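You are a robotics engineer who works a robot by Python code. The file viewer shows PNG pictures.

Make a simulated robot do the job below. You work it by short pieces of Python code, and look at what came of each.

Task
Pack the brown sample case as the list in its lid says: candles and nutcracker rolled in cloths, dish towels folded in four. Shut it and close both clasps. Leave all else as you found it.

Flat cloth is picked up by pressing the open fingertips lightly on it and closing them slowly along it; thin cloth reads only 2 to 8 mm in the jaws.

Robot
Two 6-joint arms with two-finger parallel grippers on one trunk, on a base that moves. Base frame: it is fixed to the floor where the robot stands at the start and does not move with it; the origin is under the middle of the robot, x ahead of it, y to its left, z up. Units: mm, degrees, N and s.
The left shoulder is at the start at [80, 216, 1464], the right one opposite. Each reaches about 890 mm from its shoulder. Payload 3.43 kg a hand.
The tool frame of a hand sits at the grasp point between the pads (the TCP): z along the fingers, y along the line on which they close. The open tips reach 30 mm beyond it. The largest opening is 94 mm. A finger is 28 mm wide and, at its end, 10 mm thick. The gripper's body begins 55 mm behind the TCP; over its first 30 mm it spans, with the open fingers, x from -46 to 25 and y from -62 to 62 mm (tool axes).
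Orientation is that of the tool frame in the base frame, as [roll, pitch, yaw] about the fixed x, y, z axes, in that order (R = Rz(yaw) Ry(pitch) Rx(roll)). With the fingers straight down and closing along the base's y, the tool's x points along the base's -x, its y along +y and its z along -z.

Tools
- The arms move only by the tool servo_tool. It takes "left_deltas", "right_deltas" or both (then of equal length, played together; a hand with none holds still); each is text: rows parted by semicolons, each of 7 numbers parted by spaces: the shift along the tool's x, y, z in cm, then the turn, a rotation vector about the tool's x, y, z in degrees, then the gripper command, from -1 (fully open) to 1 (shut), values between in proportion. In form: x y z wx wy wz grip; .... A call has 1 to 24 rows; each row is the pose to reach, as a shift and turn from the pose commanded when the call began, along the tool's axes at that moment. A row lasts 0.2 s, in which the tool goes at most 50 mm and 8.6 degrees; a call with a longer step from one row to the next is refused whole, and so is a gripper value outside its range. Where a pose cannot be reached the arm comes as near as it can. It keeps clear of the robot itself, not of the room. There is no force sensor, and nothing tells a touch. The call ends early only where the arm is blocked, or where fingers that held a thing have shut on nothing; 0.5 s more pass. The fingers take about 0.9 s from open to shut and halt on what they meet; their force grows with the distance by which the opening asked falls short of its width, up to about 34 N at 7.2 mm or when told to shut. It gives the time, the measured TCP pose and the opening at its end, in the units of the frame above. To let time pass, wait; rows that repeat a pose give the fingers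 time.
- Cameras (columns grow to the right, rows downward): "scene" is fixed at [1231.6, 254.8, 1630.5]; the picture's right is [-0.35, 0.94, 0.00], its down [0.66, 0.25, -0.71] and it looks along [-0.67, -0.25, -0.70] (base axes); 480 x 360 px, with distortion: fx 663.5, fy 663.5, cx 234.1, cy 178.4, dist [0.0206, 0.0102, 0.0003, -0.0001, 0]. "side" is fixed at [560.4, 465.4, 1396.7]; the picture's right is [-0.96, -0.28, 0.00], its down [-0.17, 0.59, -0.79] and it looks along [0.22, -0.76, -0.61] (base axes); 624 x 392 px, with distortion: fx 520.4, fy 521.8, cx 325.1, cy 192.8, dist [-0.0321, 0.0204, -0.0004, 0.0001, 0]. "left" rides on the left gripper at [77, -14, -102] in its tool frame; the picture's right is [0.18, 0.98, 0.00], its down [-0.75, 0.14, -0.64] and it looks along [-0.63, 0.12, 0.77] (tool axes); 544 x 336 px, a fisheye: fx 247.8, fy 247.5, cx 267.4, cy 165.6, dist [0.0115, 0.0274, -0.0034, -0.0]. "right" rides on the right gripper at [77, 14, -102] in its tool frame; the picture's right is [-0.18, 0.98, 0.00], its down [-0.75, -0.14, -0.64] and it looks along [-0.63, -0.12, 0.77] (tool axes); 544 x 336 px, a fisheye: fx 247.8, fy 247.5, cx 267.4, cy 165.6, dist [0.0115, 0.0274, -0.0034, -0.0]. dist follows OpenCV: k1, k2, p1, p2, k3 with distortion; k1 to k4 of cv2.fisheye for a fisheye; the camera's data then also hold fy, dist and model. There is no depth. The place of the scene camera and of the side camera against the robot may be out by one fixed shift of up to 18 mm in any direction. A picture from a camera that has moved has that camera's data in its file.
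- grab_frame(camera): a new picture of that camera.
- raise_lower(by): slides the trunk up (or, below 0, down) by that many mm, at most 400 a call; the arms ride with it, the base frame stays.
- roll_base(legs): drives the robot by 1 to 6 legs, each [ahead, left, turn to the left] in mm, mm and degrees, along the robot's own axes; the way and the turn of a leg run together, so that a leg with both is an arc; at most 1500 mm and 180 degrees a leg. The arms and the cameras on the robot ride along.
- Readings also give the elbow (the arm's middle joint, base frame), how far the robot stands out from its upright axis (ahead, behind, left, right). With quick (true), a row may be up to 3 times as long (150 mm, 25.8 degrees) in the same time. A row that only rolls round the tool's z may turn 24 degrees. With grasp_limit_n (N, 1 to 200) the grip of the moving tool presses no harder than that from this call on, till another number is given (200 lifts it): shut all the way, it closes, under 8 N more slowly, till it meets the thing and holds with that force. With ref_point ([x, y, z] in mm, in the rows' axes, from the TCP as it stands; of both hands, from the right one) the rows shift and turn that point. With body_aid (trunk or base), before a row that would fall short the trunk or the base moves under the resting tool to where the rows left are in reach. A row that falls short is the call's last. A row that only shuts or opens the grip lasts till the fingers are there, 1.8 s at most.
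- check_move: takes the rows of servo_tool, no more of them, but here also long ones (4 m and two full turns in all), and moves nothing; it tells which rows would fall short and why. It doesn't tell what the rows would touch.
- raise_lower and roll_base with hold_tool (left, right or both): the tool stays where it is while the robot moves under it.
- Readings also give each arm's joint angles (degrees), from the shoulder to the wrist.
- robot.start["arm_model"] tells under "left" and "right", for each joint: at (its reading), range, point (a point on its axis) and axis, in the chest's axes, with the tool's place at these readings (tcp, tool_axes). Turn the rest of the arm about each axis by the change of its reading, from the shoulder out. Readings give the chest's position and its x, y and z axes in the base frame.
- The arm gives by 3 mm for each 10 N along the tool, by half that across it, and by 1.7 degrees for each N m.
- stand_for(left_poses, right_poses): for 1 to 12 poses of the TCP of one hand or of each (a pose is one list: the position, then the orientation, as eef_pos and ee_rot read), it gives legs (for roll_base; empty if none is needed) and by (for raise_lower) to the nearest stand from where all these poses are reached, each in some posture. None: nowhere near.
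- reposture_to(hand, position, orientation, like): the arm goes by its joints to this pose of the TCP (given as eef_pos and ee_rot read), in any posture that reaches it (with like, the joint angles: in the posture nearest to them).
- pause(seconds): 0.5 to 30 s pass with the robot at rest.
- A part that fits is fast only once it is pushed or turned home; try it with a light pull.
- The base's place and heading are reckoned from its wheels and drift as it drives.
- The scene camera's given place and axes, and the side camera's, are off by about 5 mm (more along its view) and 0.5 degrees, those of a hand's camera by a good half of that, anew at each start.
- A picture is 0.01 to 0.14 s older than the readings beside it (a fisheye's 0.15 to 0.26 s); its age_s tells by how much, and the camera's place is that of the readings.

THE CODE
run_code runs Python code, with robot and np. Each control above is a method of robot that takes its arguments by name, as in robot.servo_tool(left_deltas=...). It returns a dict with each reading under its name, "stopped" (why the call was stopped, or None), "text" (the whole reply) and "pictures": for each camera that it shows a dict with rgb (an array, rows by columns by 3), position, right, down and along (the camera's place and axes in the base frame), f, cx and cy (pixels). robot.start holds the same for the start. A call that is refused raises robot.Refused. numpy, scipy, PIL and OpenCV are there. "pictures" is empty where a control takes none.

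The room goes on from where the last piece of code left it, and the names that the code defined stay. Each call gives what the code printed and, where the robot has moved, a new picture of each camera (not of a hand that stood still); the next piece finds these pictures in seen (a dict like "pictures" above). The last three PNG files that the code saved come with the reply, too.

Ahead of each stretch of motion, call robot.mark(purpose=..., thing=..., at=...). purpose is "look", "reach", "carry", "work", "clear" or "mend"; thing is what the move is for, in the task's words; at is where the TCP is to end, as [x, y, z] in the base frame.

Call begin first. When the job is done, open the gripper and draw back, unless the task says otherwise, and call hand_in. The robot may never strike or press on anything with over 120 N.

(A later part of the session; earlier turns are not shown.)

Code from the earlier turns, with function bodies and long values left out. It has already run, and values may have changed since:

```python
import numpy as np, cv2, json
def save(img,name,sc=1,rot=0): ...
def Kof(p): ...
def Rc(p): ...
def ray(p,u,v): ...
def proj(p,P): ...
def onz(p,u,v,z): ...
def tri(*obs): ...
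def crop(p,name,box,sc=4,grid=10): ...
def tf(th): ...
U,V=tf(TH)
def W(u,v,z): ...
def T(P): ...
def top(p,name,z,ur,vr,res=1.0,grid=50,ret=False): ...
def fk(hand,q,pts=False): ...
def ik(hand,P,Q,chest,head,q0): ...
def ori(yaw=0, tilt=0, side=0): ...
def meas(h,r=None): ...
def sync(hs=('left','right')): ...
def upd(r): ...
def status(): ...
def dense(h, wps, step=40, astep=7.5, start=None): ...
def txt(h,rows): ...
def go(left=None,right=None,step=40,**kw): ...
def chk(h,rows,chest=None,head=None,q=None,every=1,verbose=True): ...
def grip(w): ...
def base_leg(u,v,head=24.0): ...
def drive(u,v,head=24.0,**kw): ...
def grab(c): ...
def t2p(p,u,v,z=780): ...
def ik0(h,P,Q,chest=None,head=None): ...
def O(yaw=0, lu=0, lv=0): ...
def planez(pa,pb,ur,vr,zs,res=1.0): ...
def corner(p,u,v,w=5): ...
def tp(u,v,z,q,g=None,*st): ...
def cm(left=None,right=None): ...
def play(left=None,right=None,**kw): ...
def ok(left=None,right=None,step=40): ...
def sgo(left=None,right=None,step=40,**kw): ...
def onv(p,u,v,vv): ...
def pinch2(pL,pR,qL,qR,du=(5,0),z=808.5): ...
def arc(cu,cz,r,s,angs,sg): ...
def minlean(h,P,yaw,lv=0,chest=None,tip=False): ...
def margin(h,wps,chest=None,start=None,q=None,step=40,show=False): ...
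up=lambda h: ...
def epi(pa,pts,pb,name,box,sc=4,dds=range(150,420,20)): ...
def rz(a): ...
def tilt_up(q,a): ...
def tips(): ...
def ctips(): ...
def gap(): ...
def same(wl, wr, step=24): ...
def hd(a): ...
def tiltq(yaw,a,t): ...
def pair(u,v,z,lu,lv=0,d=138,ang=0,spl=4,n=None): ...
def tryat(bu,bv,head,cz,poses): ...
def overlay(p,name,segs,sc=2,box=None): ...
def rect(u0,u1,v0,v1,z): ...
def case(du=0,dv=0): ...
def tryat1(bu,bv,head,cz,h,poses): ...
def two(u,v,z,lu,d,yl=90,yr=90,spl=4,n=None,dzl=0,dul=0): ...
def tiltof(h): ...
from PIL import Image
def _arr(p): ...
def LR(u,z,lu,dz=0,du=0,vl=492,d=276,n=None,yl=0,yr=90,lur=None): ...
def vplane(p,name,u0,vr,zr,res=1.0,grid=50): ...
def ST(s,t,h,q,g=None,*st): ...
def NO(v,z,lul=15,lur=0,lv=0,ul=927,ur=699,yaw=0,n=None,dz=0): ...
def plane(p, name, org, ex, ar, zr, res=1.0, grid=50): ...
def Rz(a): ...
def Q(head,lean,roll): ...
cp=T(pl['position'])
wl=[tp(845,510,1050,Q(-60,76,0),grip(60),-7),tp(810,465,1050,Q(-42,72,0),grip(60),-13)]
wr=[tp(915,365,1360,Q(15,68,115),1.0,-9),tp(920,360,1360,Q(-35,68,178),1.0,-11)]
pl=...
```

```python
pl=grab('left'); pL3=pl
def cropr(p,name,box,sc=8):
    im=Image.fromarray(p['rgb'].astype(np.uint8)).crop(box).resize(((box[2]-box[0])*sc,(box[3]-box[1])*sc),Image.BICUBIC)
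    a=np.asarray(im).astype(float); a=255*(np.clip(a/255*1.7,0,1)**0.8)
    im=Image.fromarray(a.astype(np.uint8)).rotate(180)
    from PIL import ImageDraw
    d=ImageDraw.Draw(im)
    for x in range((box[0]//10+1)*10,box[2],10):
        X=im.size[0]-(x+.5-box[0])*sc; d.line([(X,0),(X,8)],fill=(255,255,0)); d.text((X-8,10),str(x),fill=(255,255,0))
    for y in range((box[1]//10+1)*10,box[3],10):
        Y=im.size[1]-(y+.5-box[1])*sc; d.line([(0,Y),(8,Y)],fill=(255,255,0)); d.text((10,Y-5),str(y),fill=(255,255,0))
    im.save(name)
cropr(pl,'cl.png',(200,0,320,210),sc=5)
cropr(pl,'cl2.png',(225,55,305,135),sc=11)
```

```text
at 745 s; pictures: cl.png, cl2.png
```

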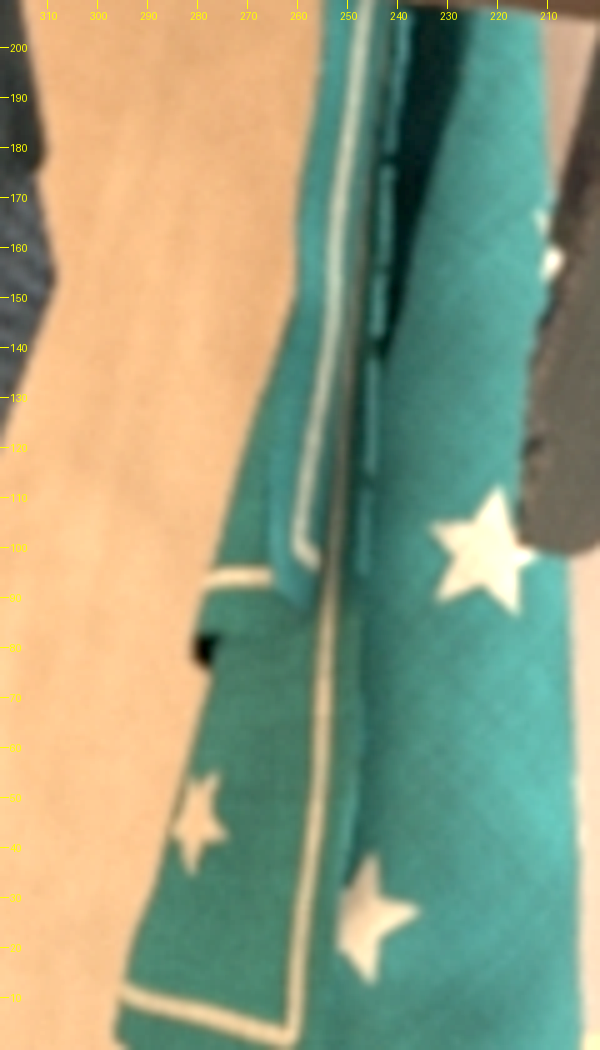

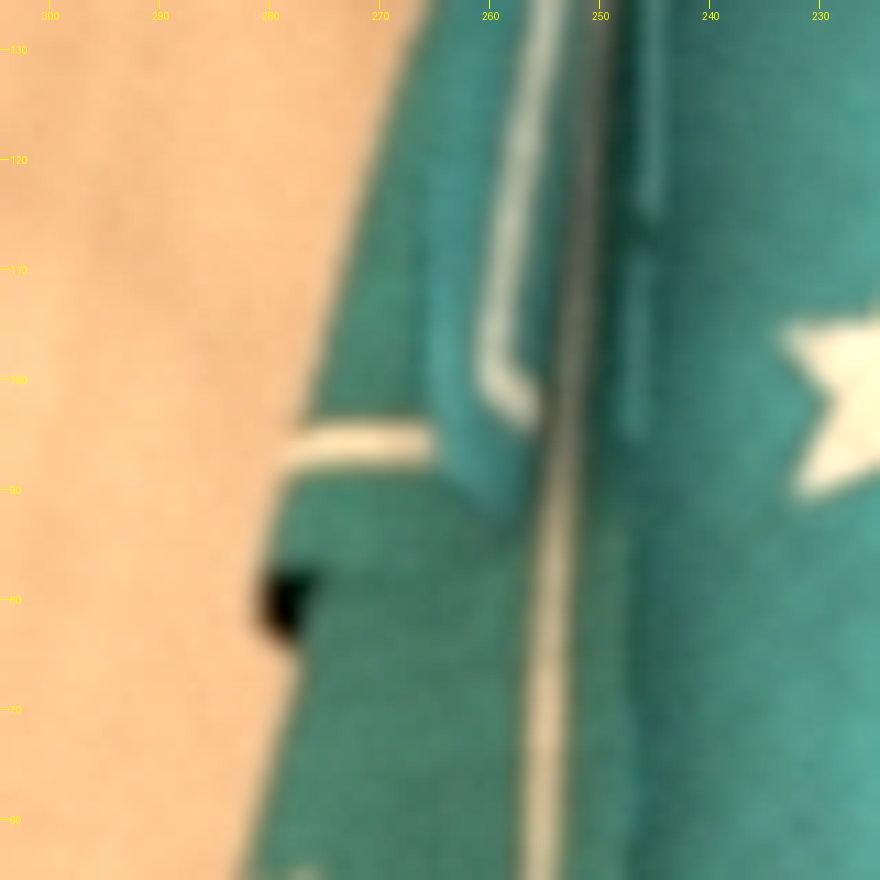

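```python
cp=T(pl['position']); d=ray(pl,260,100); dT=np.array([d@U,d@V,d[2]]); print(cp,dT)
for s in (200,230,260,290): print(s,(cp+s*dT).round())
```

```text
[ 688.81740243  552.60821213 1017.8       ] [ 0.7678386  -0.62968782  0.11797091]
200 [ 842.  427. 1041.]
230 [ 865.  408. 1045.]
260 [ 888.  389. 1048.]
290 [ 911.  370. 1052.]
at 745 s; pictures: none, as the robot has not moved
```

```python
robot.mark(purpose='reach',thing='teal dish towel, second corner',at=[float(x) for x in W(812,455,1085)])
sgo([tp(835,440,1078,Q(-42,72,0),grip(60),-4)],None)
status()
pl=grab('left'); pL4=pl
cropr(pl,'cl.png',(190,0,330,140),sc=6)
```

```text
left T [ 813.4  457.3 1088.2] cmd [ 814.2  458.8 1087.1] rot err 0.3 w 60.1 q [-11.8, -6.9, 0.0, 106.2, 48.0, -40.6, -50.5]
right T [ 896.1  374.  1371.8] cmd [ 897.6  375.7 1371.1] rot err 0.2 w 2.1 q [-34.8, 34.2, 0.0, 107.7, -61.2, -95.6, -142.2]
base T [284. 435.] head 24.0 chest z 1500.3 t 746.3 stopped None
at 746 s; pictures: scene, left, side, cl.png
```

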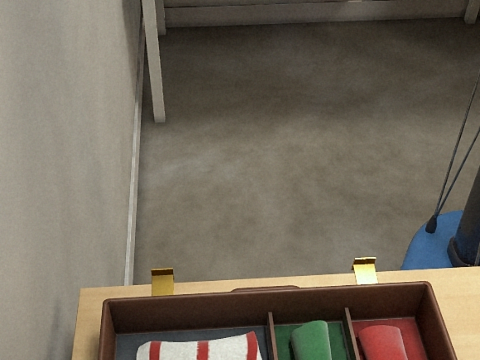

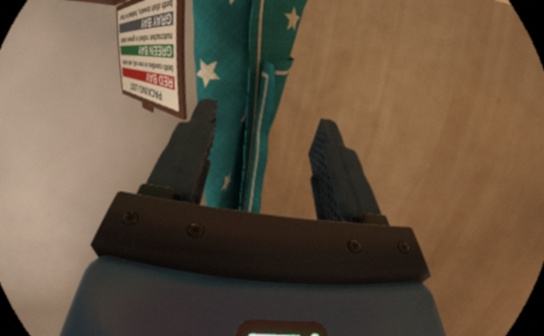

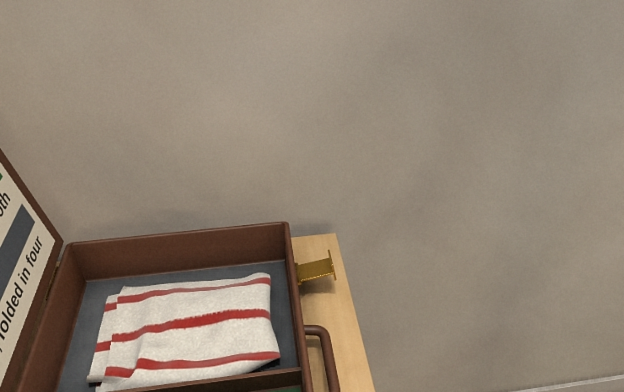

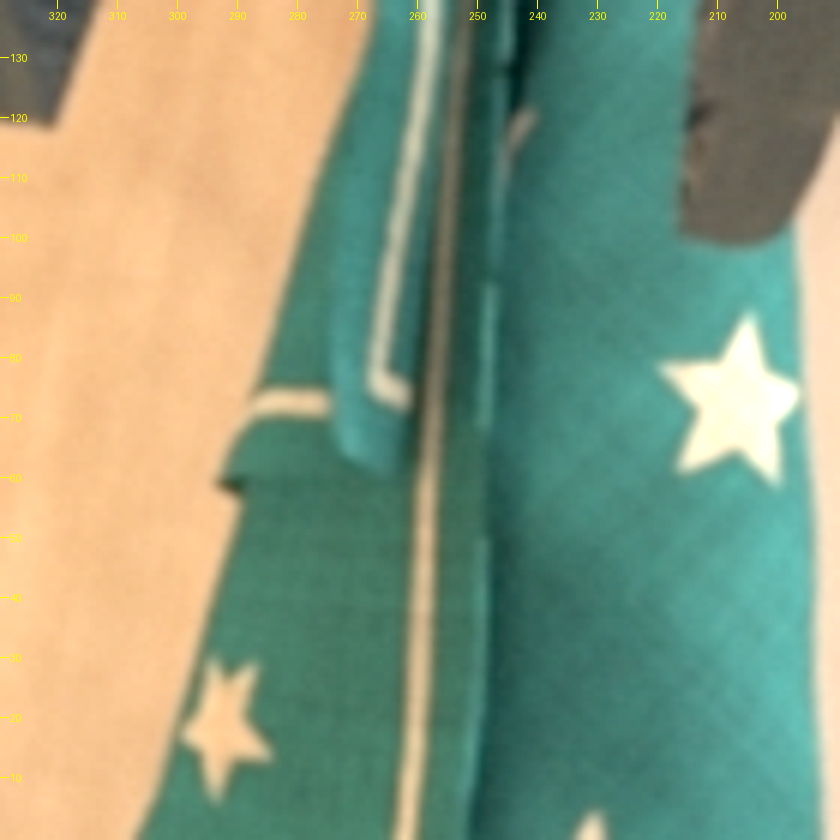

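```python
pL4=grab('left')
for nm,a,b in [('corner',(260,100.5),(267,75.5)),('line end',(256.3,96.7),(261.8,72.5)),('fold',(280.5,82),(292.5,59)),('hemL',(272,94.5),(281,72.5)),('starL',(280.5,45.5),(292,19)),('starR',(222.5,99),(207,72.5))]:
    X,e=tri((pL3,*a),(pL4,*b)); print(nm,T(X).round(),e)
print(T(pL4['position']))
```

```text
corner [ 892.  385. 1050.] [[-0.5, -0.1], [0.6, 0.1]]
line end [ 900.  372. 1048.] [[-0.7, -0.2], [0.8, 0.2]]
fold [ 933.  380. 1028.] [[0.8, 0.4], [-0.9, -0.5]]
hemL [ 929.  372. 1044.] [[0.1, 0.0], [-0.1, -0.0]]
starL [938. 366. 983.] [[0.8, 0.3], [-0.9, -0.4]]
starR [ 815.  406. 1048.] [[-6.9, 4.1], [8.8, -5.1]]
[ 714.34697444  527.33983361 1045.8       ]
at 746 s; pictures: none, as the robot has not moved
```

```python
qL=Q(-48,78,0); d=qL[:,2]; dT=np.array([d@U,d@V,d[2]])
g0=np.array([901,378.5,1050.])
sgo([tp(*(g0-50*dT),qL,grip(28),-3),tp(*(g0-30*dT),qL,grip(28),-2)],None)
status(); print(tips())
pl=grab('left'); pL5=pl
cropr(pl,'cl.png',(200,20,340,160),sc=6)
```

```text
left T [ 861.1  420.2 1062.8] cmd [ 862.1  421.8 1062.4] rot err 0.3 w 28.1 q [-12.9, 2.9, 0.0, 87.5, 69.2, -37.1, -73.2]
right T [ 896.2  373.9 1371.7] cmd [ 897.6  375.7 1371.1] rot err 0.2 w 2.1 q [-34.8, 34.2, 0.0, 107.7, -61.2, -95.6, -142.2]
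base T [284.1 435. ] head 24.0 chest z 1500.3 t 747.9 stopped None
[array([ 880.37526722,  398.7725119 , 1056.668436  ]), array([ 918.59625967,  358.23496506, 1360.69998162])]
at 749 s; pictures: scene, left, side, cl.png
```

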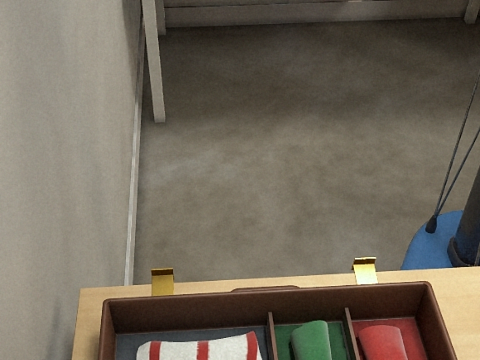

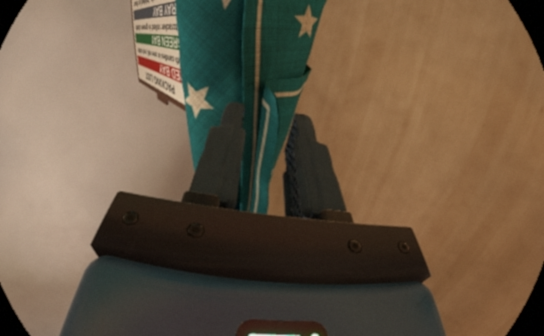

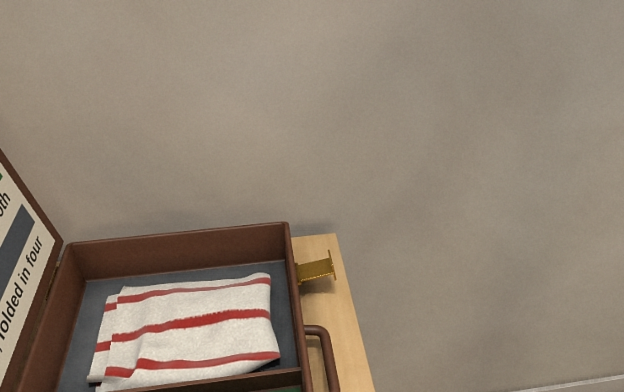

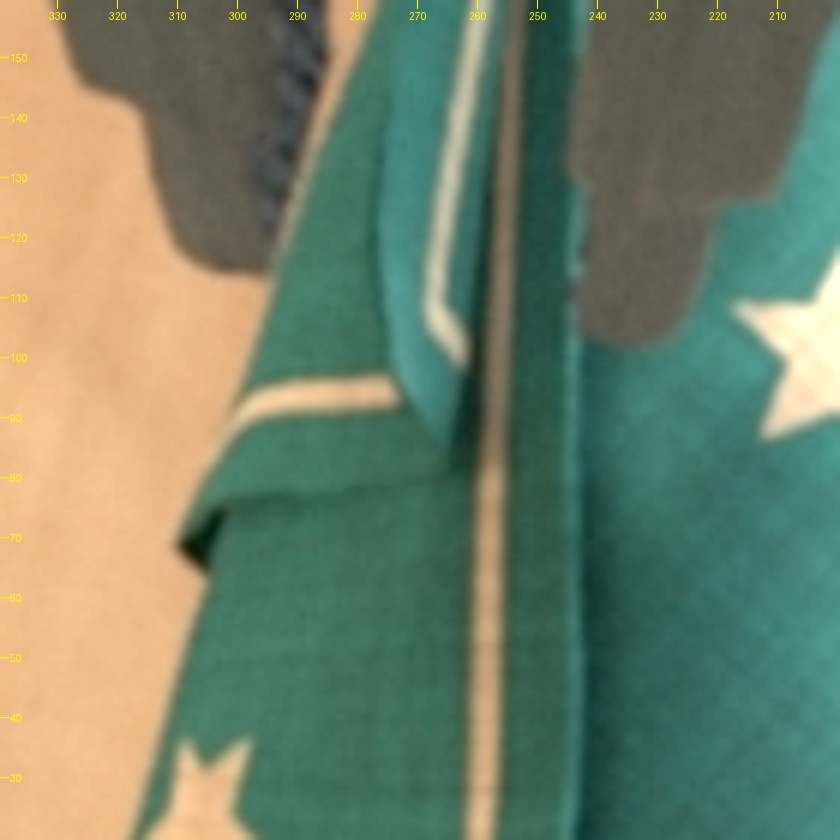

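```python
for nm,a,b,c_ in [('corner',(260,100.5),(267,75.5),(267.3,107.5)),('fold',(280.5,82),(292.5,59),(310,68.5))]:
    X,e=tri((pL3,*a),(pL4,*b),(pL5,*c_)); print(nm,T(X).round(),e)
# vertical hems: intersect in plan
def plan(obs):
    A=np.zeros((2,2));b=np.zeros(2)
    for p,x,y in obs:
        d=ray(p,x,y); d=np.array([d@U,d@V]); d/=np.linalg.norm(d); M=np.eye(2)-np.outer(d,d); A+=M;b+=M@T(p['position'])[:2]
    return np.linalg.solve(A,b).round()
print('long hem edge',plan([(pL3,247.5,85),(pL4,248,62),(pL5,243,85)]),'line',plan([(pL3,254,85),(pL4,258,62),(pL5,257.5,85)]))
print(T(pL5['position']))
```

```text
corner [ 892.  385. 1050.] [[-0.7, -0.2], [0.4, 0.0], [0.5, 0.3]]
fold [ 971.  354. 1026.] [[2.1, -2.2], [-0.9, 0.1], [-1.9, 2.9]]
long hem edge [867. 386.] line [885. 379.]
[ 772.81065975  496.3842606  1008.7       ]
at 749 s; pictures: none, as the robot has not moved
```

```python
g0=np.array([900.5,382,1049.])
sgo([tp(*(g0-22*dT),qL,grip(19),-2),tp(*g0,qL,grip(19),-3),(None,None,1.0,-3),(None,None,1.0,-1),tp(*(g0-60*dT+[0,0,25]),qL,1.0,-4)],None)
status(); print(tips())
pl=grab('left')
cropr(pl,'cl.png',(160,0,380,180),sc=4)
```

```text
left T [ 839.7  446.3 1093.7] cmd [ 841.9  447.1 1092.6] rot err 0.2 w 0.0 q [-9.5, -1.4, 0.0, 98.0, 64.1, -42.8, -66.3]
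right T [ 895.4  374.2 1372.1] cmd [ 897.6  375.7 1371.1] rot err 0.2 w 2.1 q [-34.8, 34.2, 0.0, 107.7, -61.2, -95.6, -142.2]
base T [284.1 435. ] head 24.0 chest z 1500.3 t 752.4 stopped None
[array([ 859.04855256,  424.90568126, 1087.51701527]), array([ 917.86542331,  358.56035438, 1361.09998162])]
at 753 s; pictures: scene, left, side, cl.png
```

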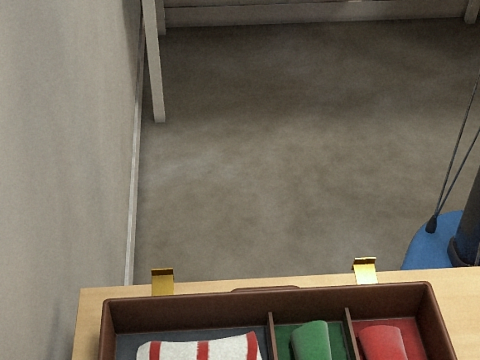

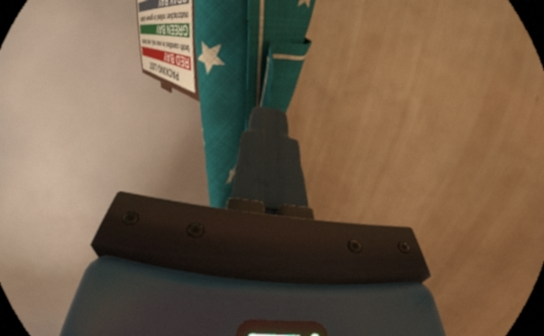

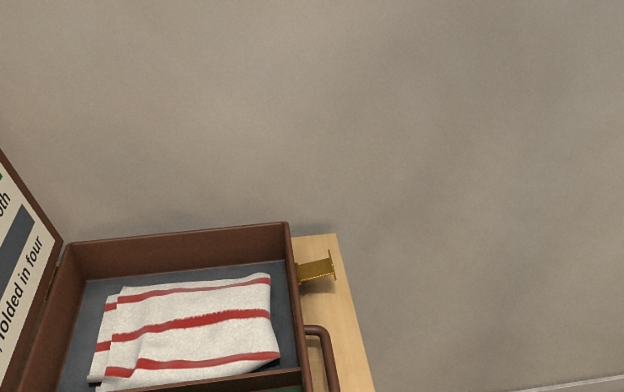

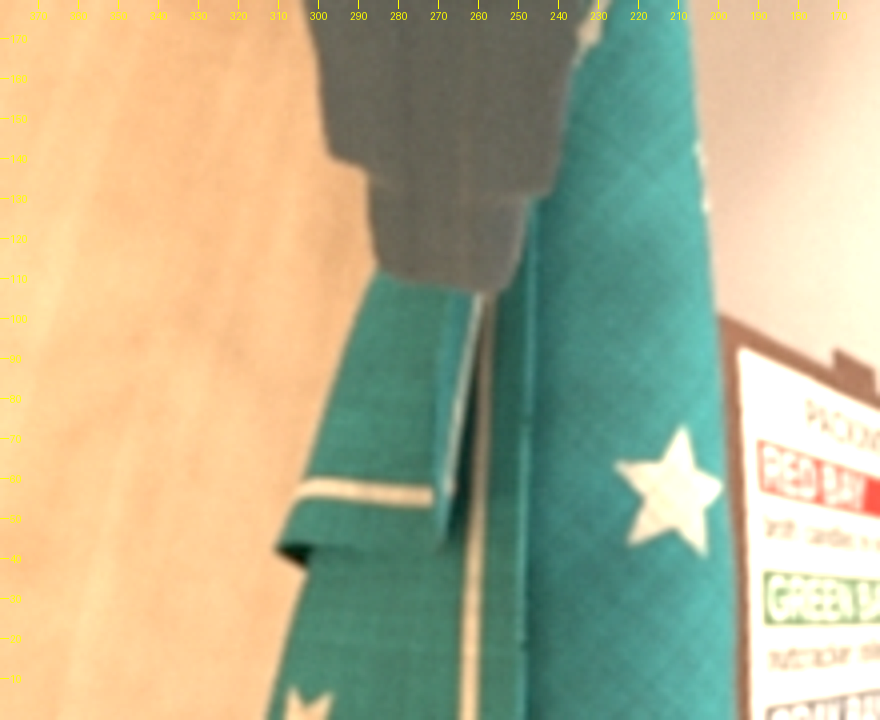

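```python
robot.mark(purpose='mend',thing='teal dish towel, second corner missed',at=[float(x) for x in W(856,430,1062)])
pA=grab('left')
sgo([tp(*(g0-38*dT+[0,0,-6]),qL,grip(26),-4)],None)
status(); print(tips())
pB=grab('left')
cropr(pA,'ca.png',(220,20,320,120),sc=8)
cropr(pB,'cb.png',(220,60,320,160),sc=8)
```

```text
left T [ 854.9  430.  1057.6] cmd [ 856.3  431.1 1057. ] rot err 0.2 w 26.1 q [-11.6, 1.7, 0.0, 88.0, 70.6, -38.1, -74.9]
right T [ 896.1  374.1 1371.8] cmd [ 897.6  375.7 1371.1] rot err 0.2 w 2.1 q [-34.8, 34.2, 0.0, 107.7, -61.2, -95.6, -142.2]
base T [284.1 435. ] head 24.0 chest z 1500.3 t 755.2 stopped None
[array([ 874.23762565,  408.6197346 , 1051.41701527]), array([ 918.54557879,  358.36699327, 1360.79998162])]
at 755 s; pictures: scene, left, side, ca.png, cb.png
```

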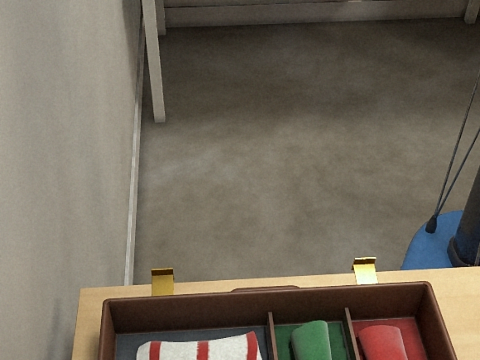

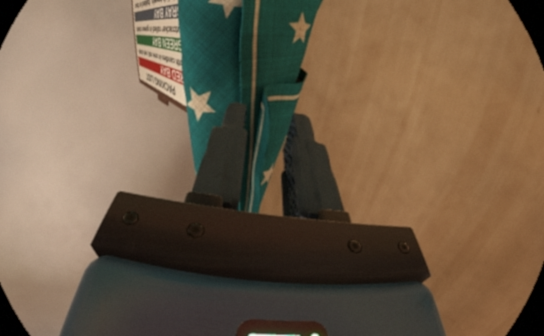

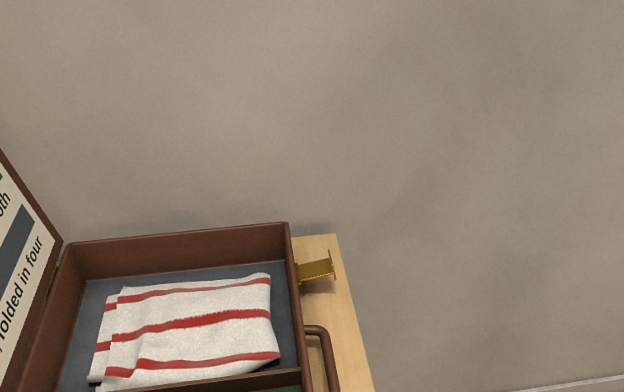

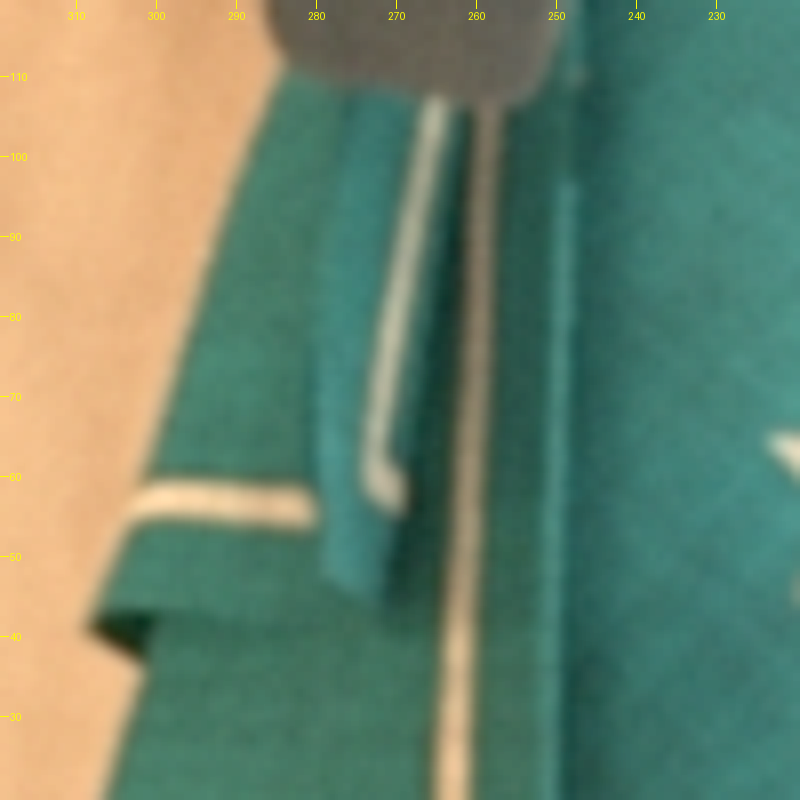

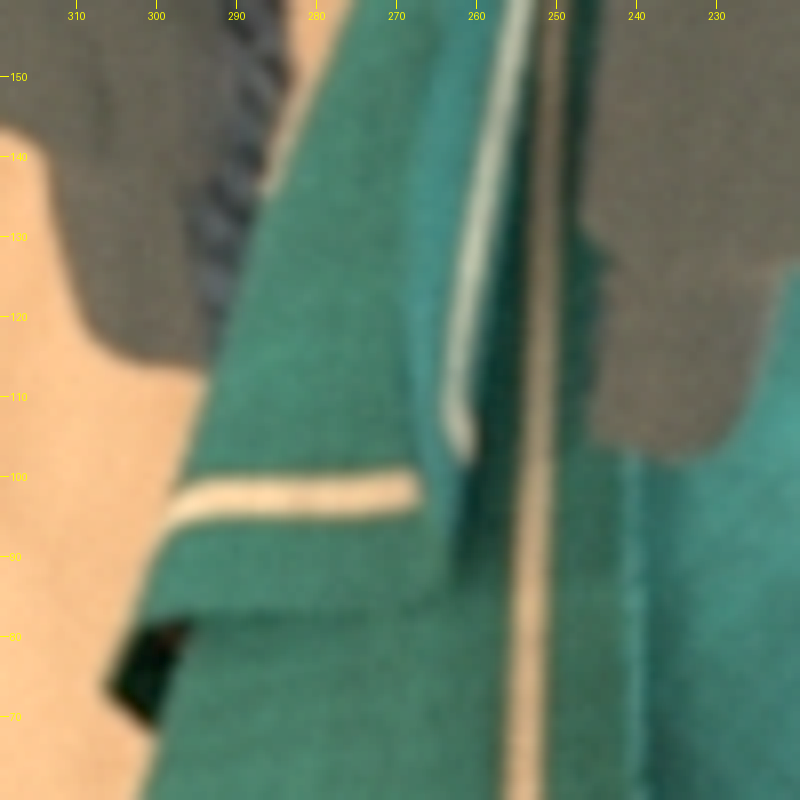

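```python
robot.pause(seconds=1.5)
pB=grab('left'); pC=grab('left')
cropr(pB,'cb.png',(220,60,320,160),sc=8)
print(np.abs(pB['rgb'].astype(float)-pC['rgb'])[60:160,220:320].mean(), pB.get('age_s'))
for x,y in [(262,108)]:
    d=ray(pB,x,y); print(T(pB['position']),np.array([d@U,d@V,d[2]]))
print(proj(pB,W(892,385,1050)))
```

```text
4.2334 0.195
[ 766.70442597  505.78021234 1003.4       ] [ 0.69332822 -0.67739745  0.24582245]
[[263.0304496  111.50896512]]
at 757 s; pictures: scene, side, cb.png
```

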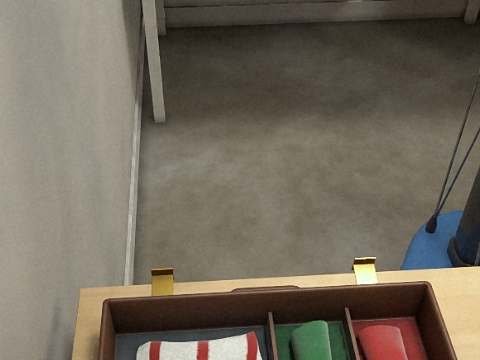

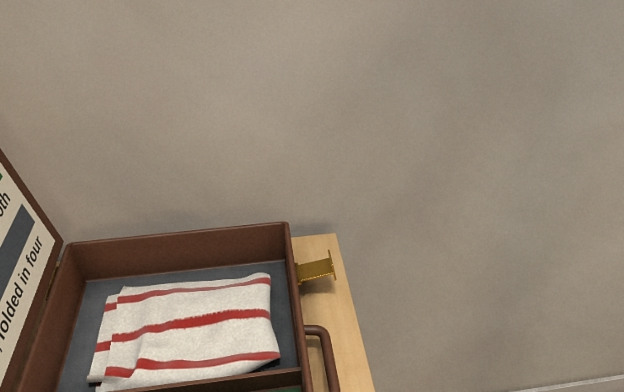

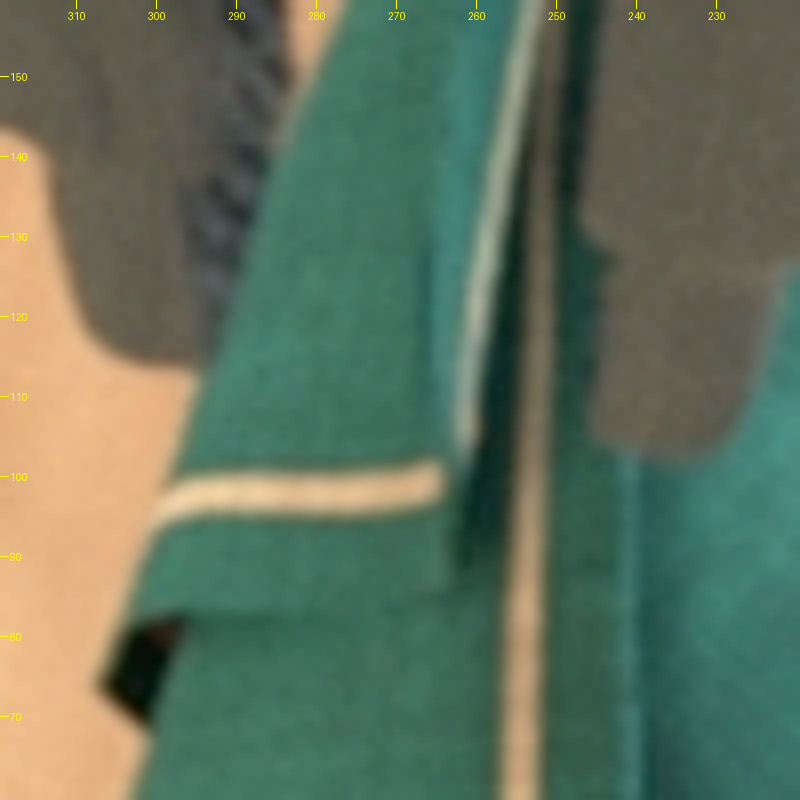

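```python
g0=np.array([906,375,1045.])
sgo([tp(*g0,qL,grip(26),-4)],None)
status(); print(tips())
pB=grab('left')
cropr(pB,'cb.png',(210,70,330,190),sc=7)
```

```text
left T [ 885.6  394.9 1051.8] cmd [ 886.7  396.4 1051.1] rot err 0.2 w 26.1 q [-15.6, 8.1, 0.0, 79.2, 72.0, -33.5, -76.5]
right T [ 896.2  373.9 1371.7] cmd [ 897.6  375.7 1371.1] rot err 0.2 w 2.1 q [-34.8, 34.2, 0.0, 107.7, -61.2, -95.6, -142.2]
base T [284. 435.] head 24.0 chest z 1500.3 t 758.0 stopped None
[array([ 904.94593145,  373.54301605, 1045.61701527]), array([ 918.59625967,  358.23496506, 1360.69998162])]
at 759 s; pictures: scene, left, side, cb.png
```

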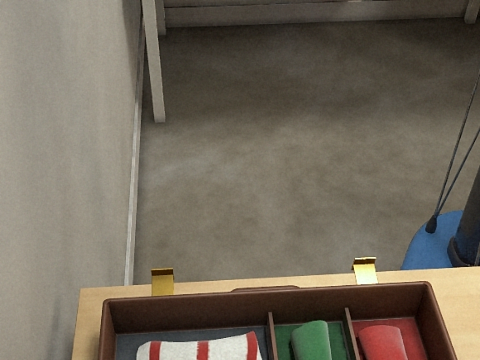

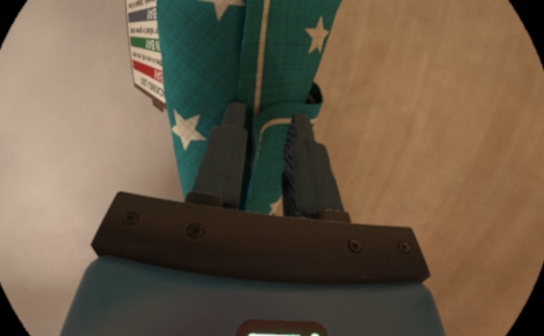

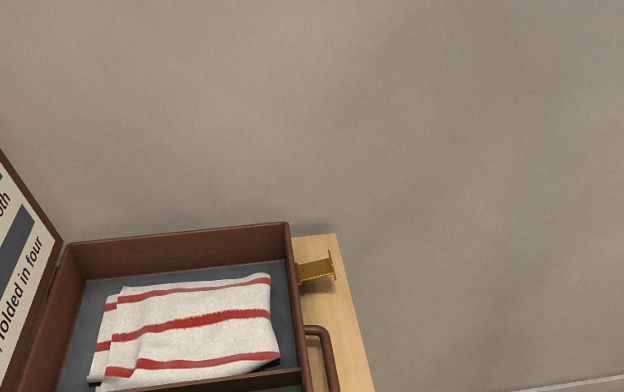

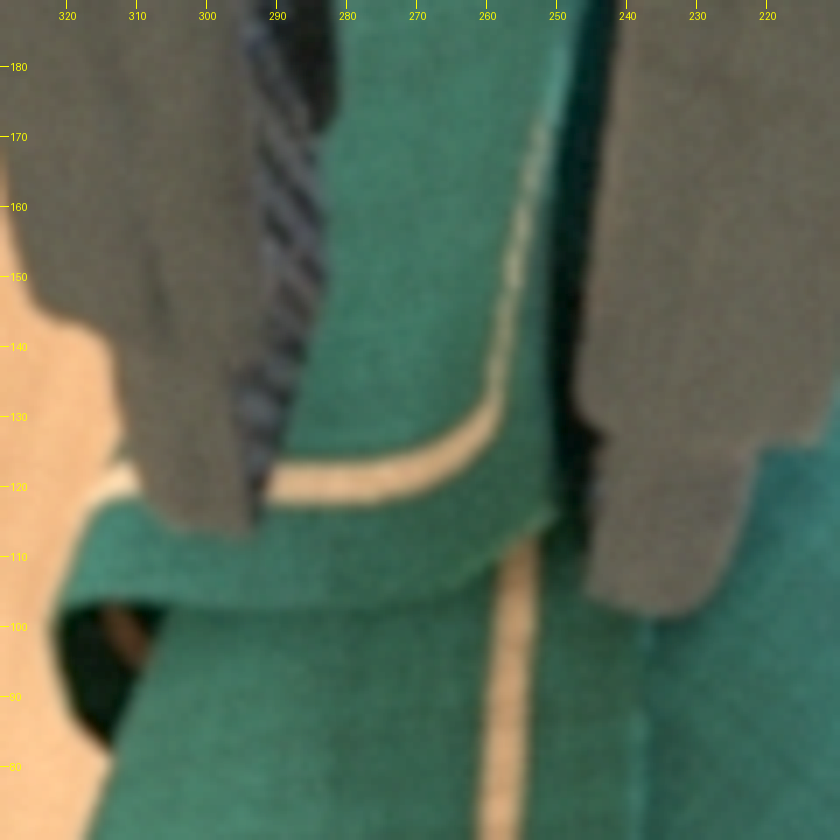

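```python
robot.pause(seconds=1.0)
pB=grab('left')
cropr(pB,'cb.png',(210,70,330,190),sc=7)
def zt(p,x,y,z): return T(np.r_[onz(p,x,y,z)[:2],z]).round()
for z in (1044,1047,1050):
    print(z,'corner',zt(pB,259,131,z),'line',zt(pB,280,121,z),'| before: line',zt(pC,280,98,z),'corner',zt(pC,261.5,107,z))
print(tri((pC,275,98),(pB,280,121)),T(tri((pC,275,98),(pB,280,121))[0]))
```

```text
1044 corner [ 890.  381. 1044.] line [ 918.  371. 1044.] | before: line [ 922.  372. 1044.] corner [ 883.  392. 1044.]
1047 corner [ 896.  375. 1047.] line [ 926.  365. 1047.] | before: line [ 934.  362. 1047.] corner [ 891.  383. 1047.]
1050 corner [ 902.  369. 1050.] line [ 934.  358. 1050.] | before: line [ 945.  352. 1050.] corner [ 900.  375. 1050.]
(array([ 687.2,  712.5, 1044.1]), [[0.4, -0.1], [-0.4, 0.1]]) [ 917.58829668  371.39171745 1044.1       ]
at 760 s; pictures: scene, side, cb.png
```

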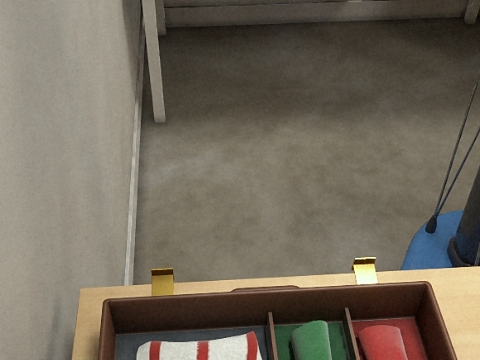

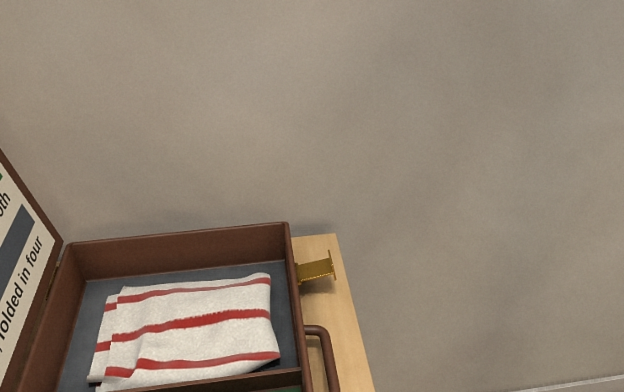

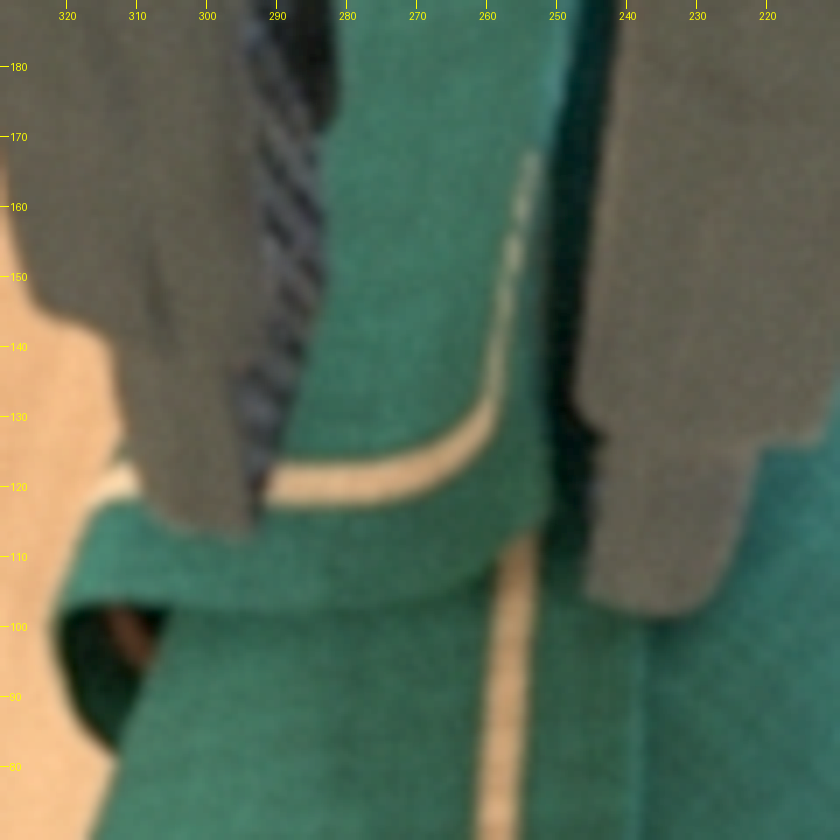

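```python
g1=g0+6*dT+np.array([-2.2,-2,-2])
sgo([tp(*g1,qL,grip(10),-3),(None,None,1.0,-2),(None,None,1.0,-1)],None)
status(); print(tips())
pB=grab('left')
cropr(pB,'cb.png',(210,70,330,190),sc=7)
```

```text
left T [ 887.2  389.4 1048.8] cmd [ 888.4  390.1 1047.9] rot err 0.2 w 1.8 q [-16.3, 8.8, 0.0, 77.8, 72.8, -32.7, -77.4]
right T [ 895.9  374.1 1371.9] cmd [ 897.6  375.7 1371.1] rot err 0.2 w 2.1 q [-34.8, 34.2, 0.0, 107.7, -61.2, -95.6, -142.2]
base T [284.1 435. ] head 24.0 chest z 1500.3 t 761.6 stopped None
[array([ 906.49642784,  367.98252937, 1042.61659145]), array([ 918.3628697 ,  358.4483406 , 1360.89998162])]
at 762 s; pictures: scene, left, side, cb.png
```

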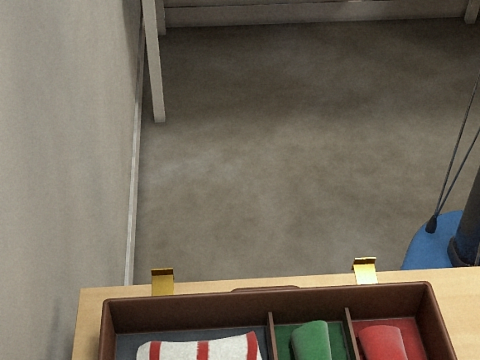

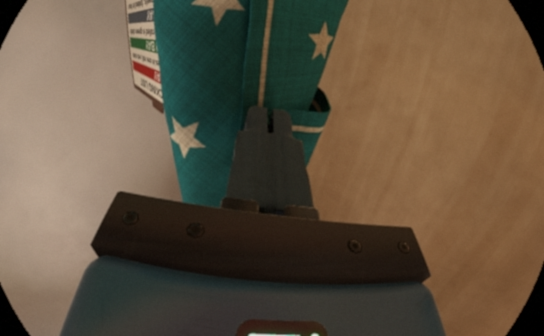

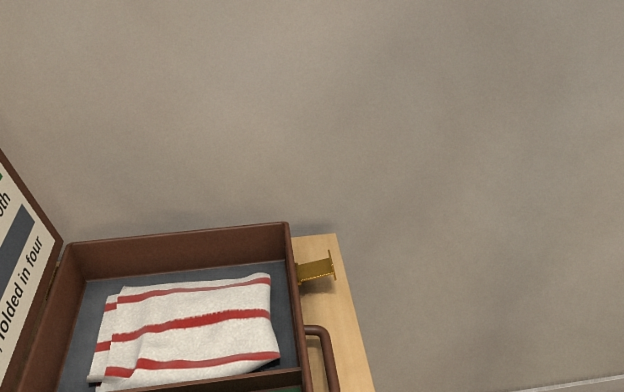

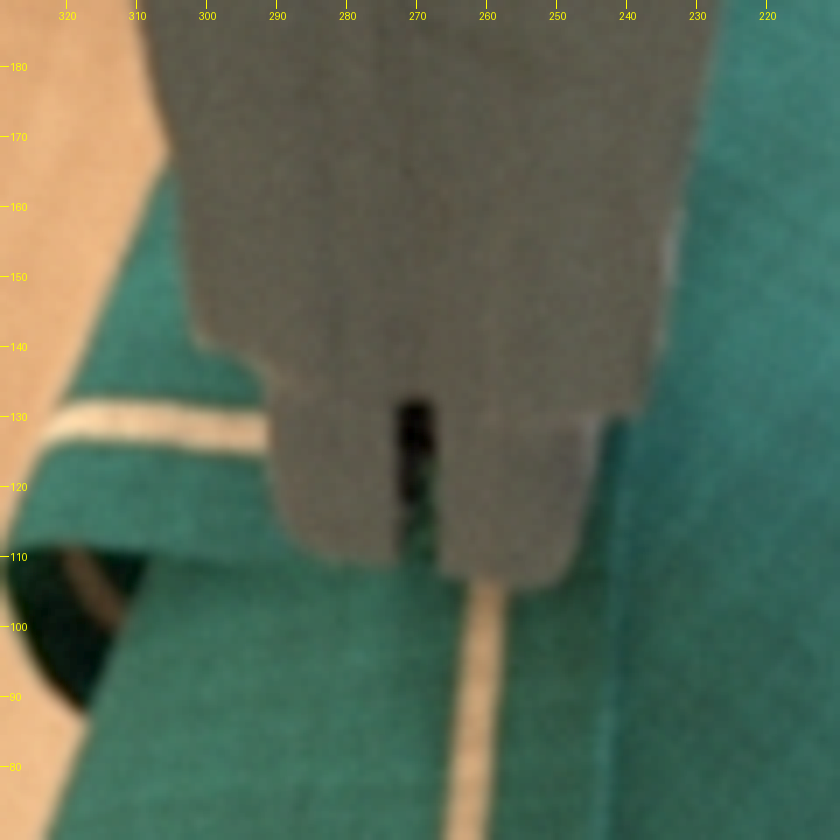

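```python
robot.mark(purpose='carry',thing='teal dish towel, hang it open by its short edge',at=[float(x) for x in W(900,520,1335)])
wl=[];wr=[]
for f in (0.25,0.5,0.75,1.0):
    ph=np.radians(90*f); mid=np.array([912,363,1202.])*(1-f)+f*np.array([925,365,1320.]); r=146 if f<1 else 150
    e=np.array([-0.08*np.sin(2*ph),np.sin(ph),-np.cos(ph)])
    wl.append(tp(*(mid+r*e),Q(-48+36*f,78-18*f,-90*f+8*f),1.0))
    wr.append(tp(*(mid-r*e),Q(-35+57*f,68-8*f,178-100*f),1.0))
wl,wr=same(wl,wr,step=24)
tryat(284,435,24,1500,list(zip(wl,wr)))
if ok(wl,wr):
    go(wl,wr); robot.pause(seconds=0.8)
    status(); print(tips()); gap()
    pl=grab('left');pr=grab('right')
    plane(pl,'vl.png',(925,0),(0,-1),(-600,-100),(760,1380),res=0.8)
    plane(pr,'vr.png',(925,0),(0,-1),(-600,-100),(760,1380),res=0.8)
```

```text
[ 885.  437. 1105.] [(0.0, [-14, 4, 97, 43, -37, -65]), (0.0, [-24, 29, 122, -40, -92, -133])]
[ 883.  481. 1168.] [(0.0, [-12, 3, 112, 23, -49, -63]), (0.0, [-10, 27, 128, -15, -92, -121])]
[ 889.  509. 1247.] [(0.0, [-12, 10, 122, 9, -68, -69]), (0.0, [3, 25, 128, 9, -92, -108])]
[ 900.  520. 1335.] [(0.0, [-14, 24, 125, -2, -89, -81]), (0.0, [12, 25, 124, 29, -93, -95])]
left T [ 898.8  518.5 1335.2] cmd [ 900.   520.3 1334.8] rot err 0.4 w 1.8 q [-15.0, 24.1, 0.0, 125.2, -2.6, -89.7, -80.7]
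right T [ 900.   203.3 1335.5] cmd [ 901.3  205.4 1334.8] rot err 0.4 w 2.1 q [12.9, 24.4, 0.0, 124.2, 29.7, -93.0, -95.0]
base T [284.1 435. ] head 24.0 chest z 1500.3 t 765.5 stopped None
[array([ 923.72960543,  513.32264177, 1320.28583269]), array([ 923.71552511,  212.94888786, 1320.83156006])]
at 769 s; pictures: scene, right, left, side, vl.png, vr.png
```

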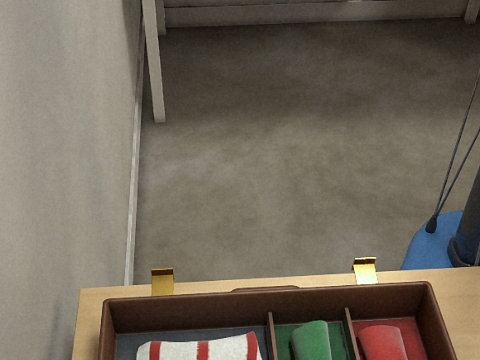

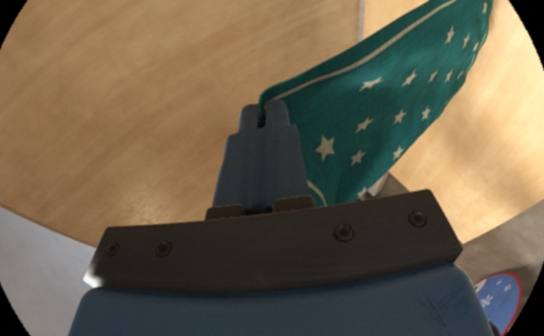

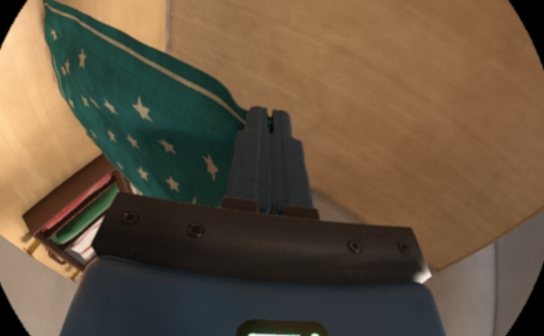

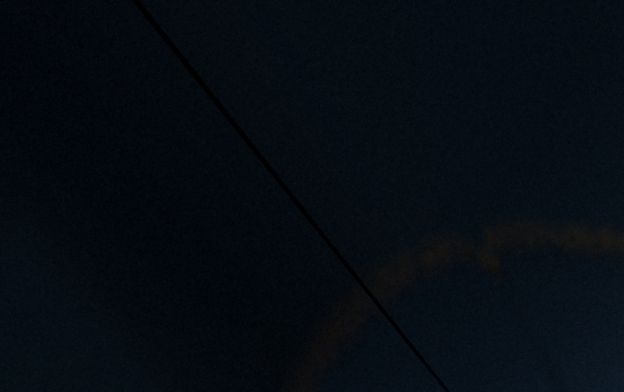

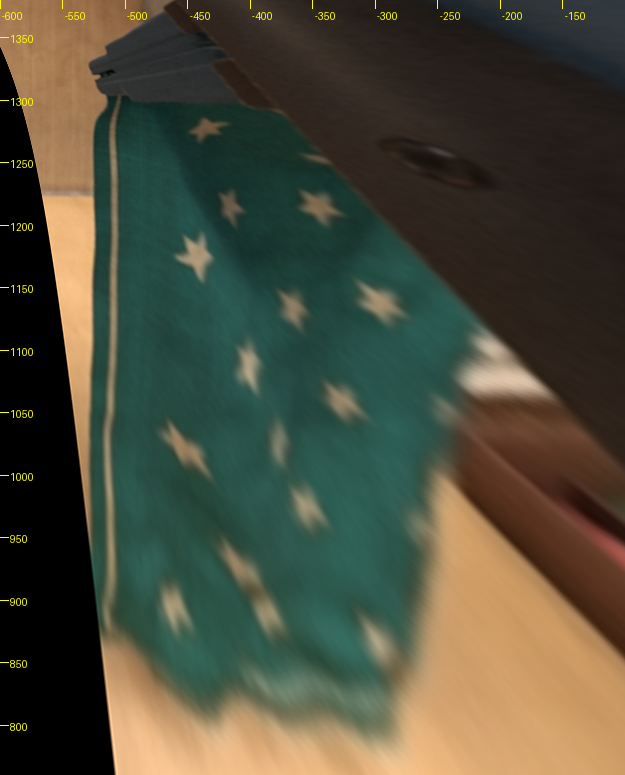

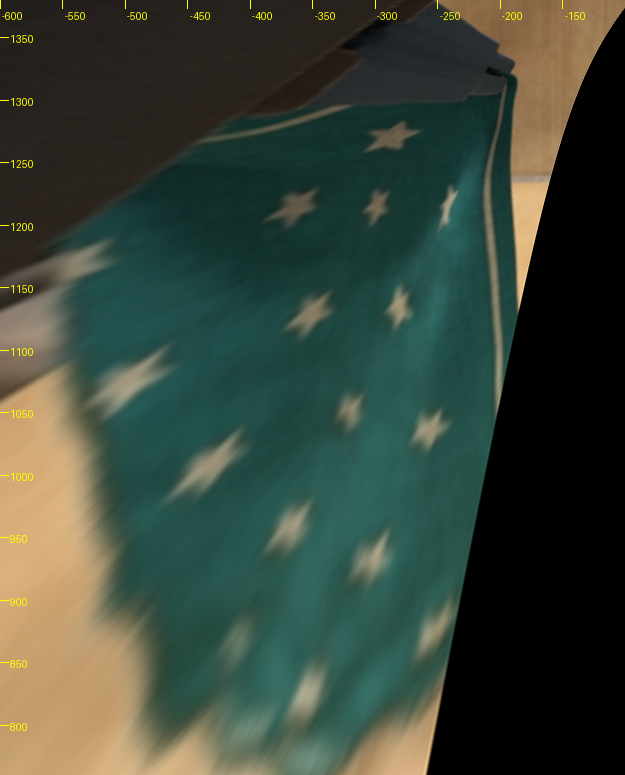

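```python
def LT(u,z,lu,d=312,vc=365,dzr=0,dur=0,lvl=-6,lvr=22):
    return tp(u,vc+d/2,z,O(-90,lu,lvl)),tp(u+dur,vc-d/2,z+dzr,O(90,lu,lvr))
robot.mark(purpose='work',thing='teal dish towel, lay the lower half flat',at=[float(x) for x in W(690,523,1095)])
P=[LT(1030,1300,58),LT(960,1262,54),LT(885,1232,50),LT(812,1178,45),LT(705,1075,35)]
wl,wr=same([p[0] for p in P],[p[1] for p in P],step=22)
sgo(wl,wr)
status(); gap()
pl=grab('left');pr=grab('right')
top(pr,'tr.png',784,(560,1060),(120,620),res=0.625)
top(pl,'tl.png',784,(560,1060),(120,620),res=0.625)
```

```text
left T [ 686.7  522.9 1099.3] cmd [ 688.2  524.1 1099. ] rot err 0.4 w 1.8 q [-27.4, -15.3, 0.0, 135.2, -9.8, -85.9, -67.2]
right T [ 688.6  196.4 1097.6] cmd [ 689.3  197.9 1097.4] rot err 0.2 w 2.1 q [25.1, -15.7, 0.0, 132.8, 34.5, -93.1, -112.4]
base T [284. 435.] head 24.0 chest z 1500.3 t 775.5 stopped None
at 777 s; pictures: scene, right, left, side, tr.png, tl.png
```

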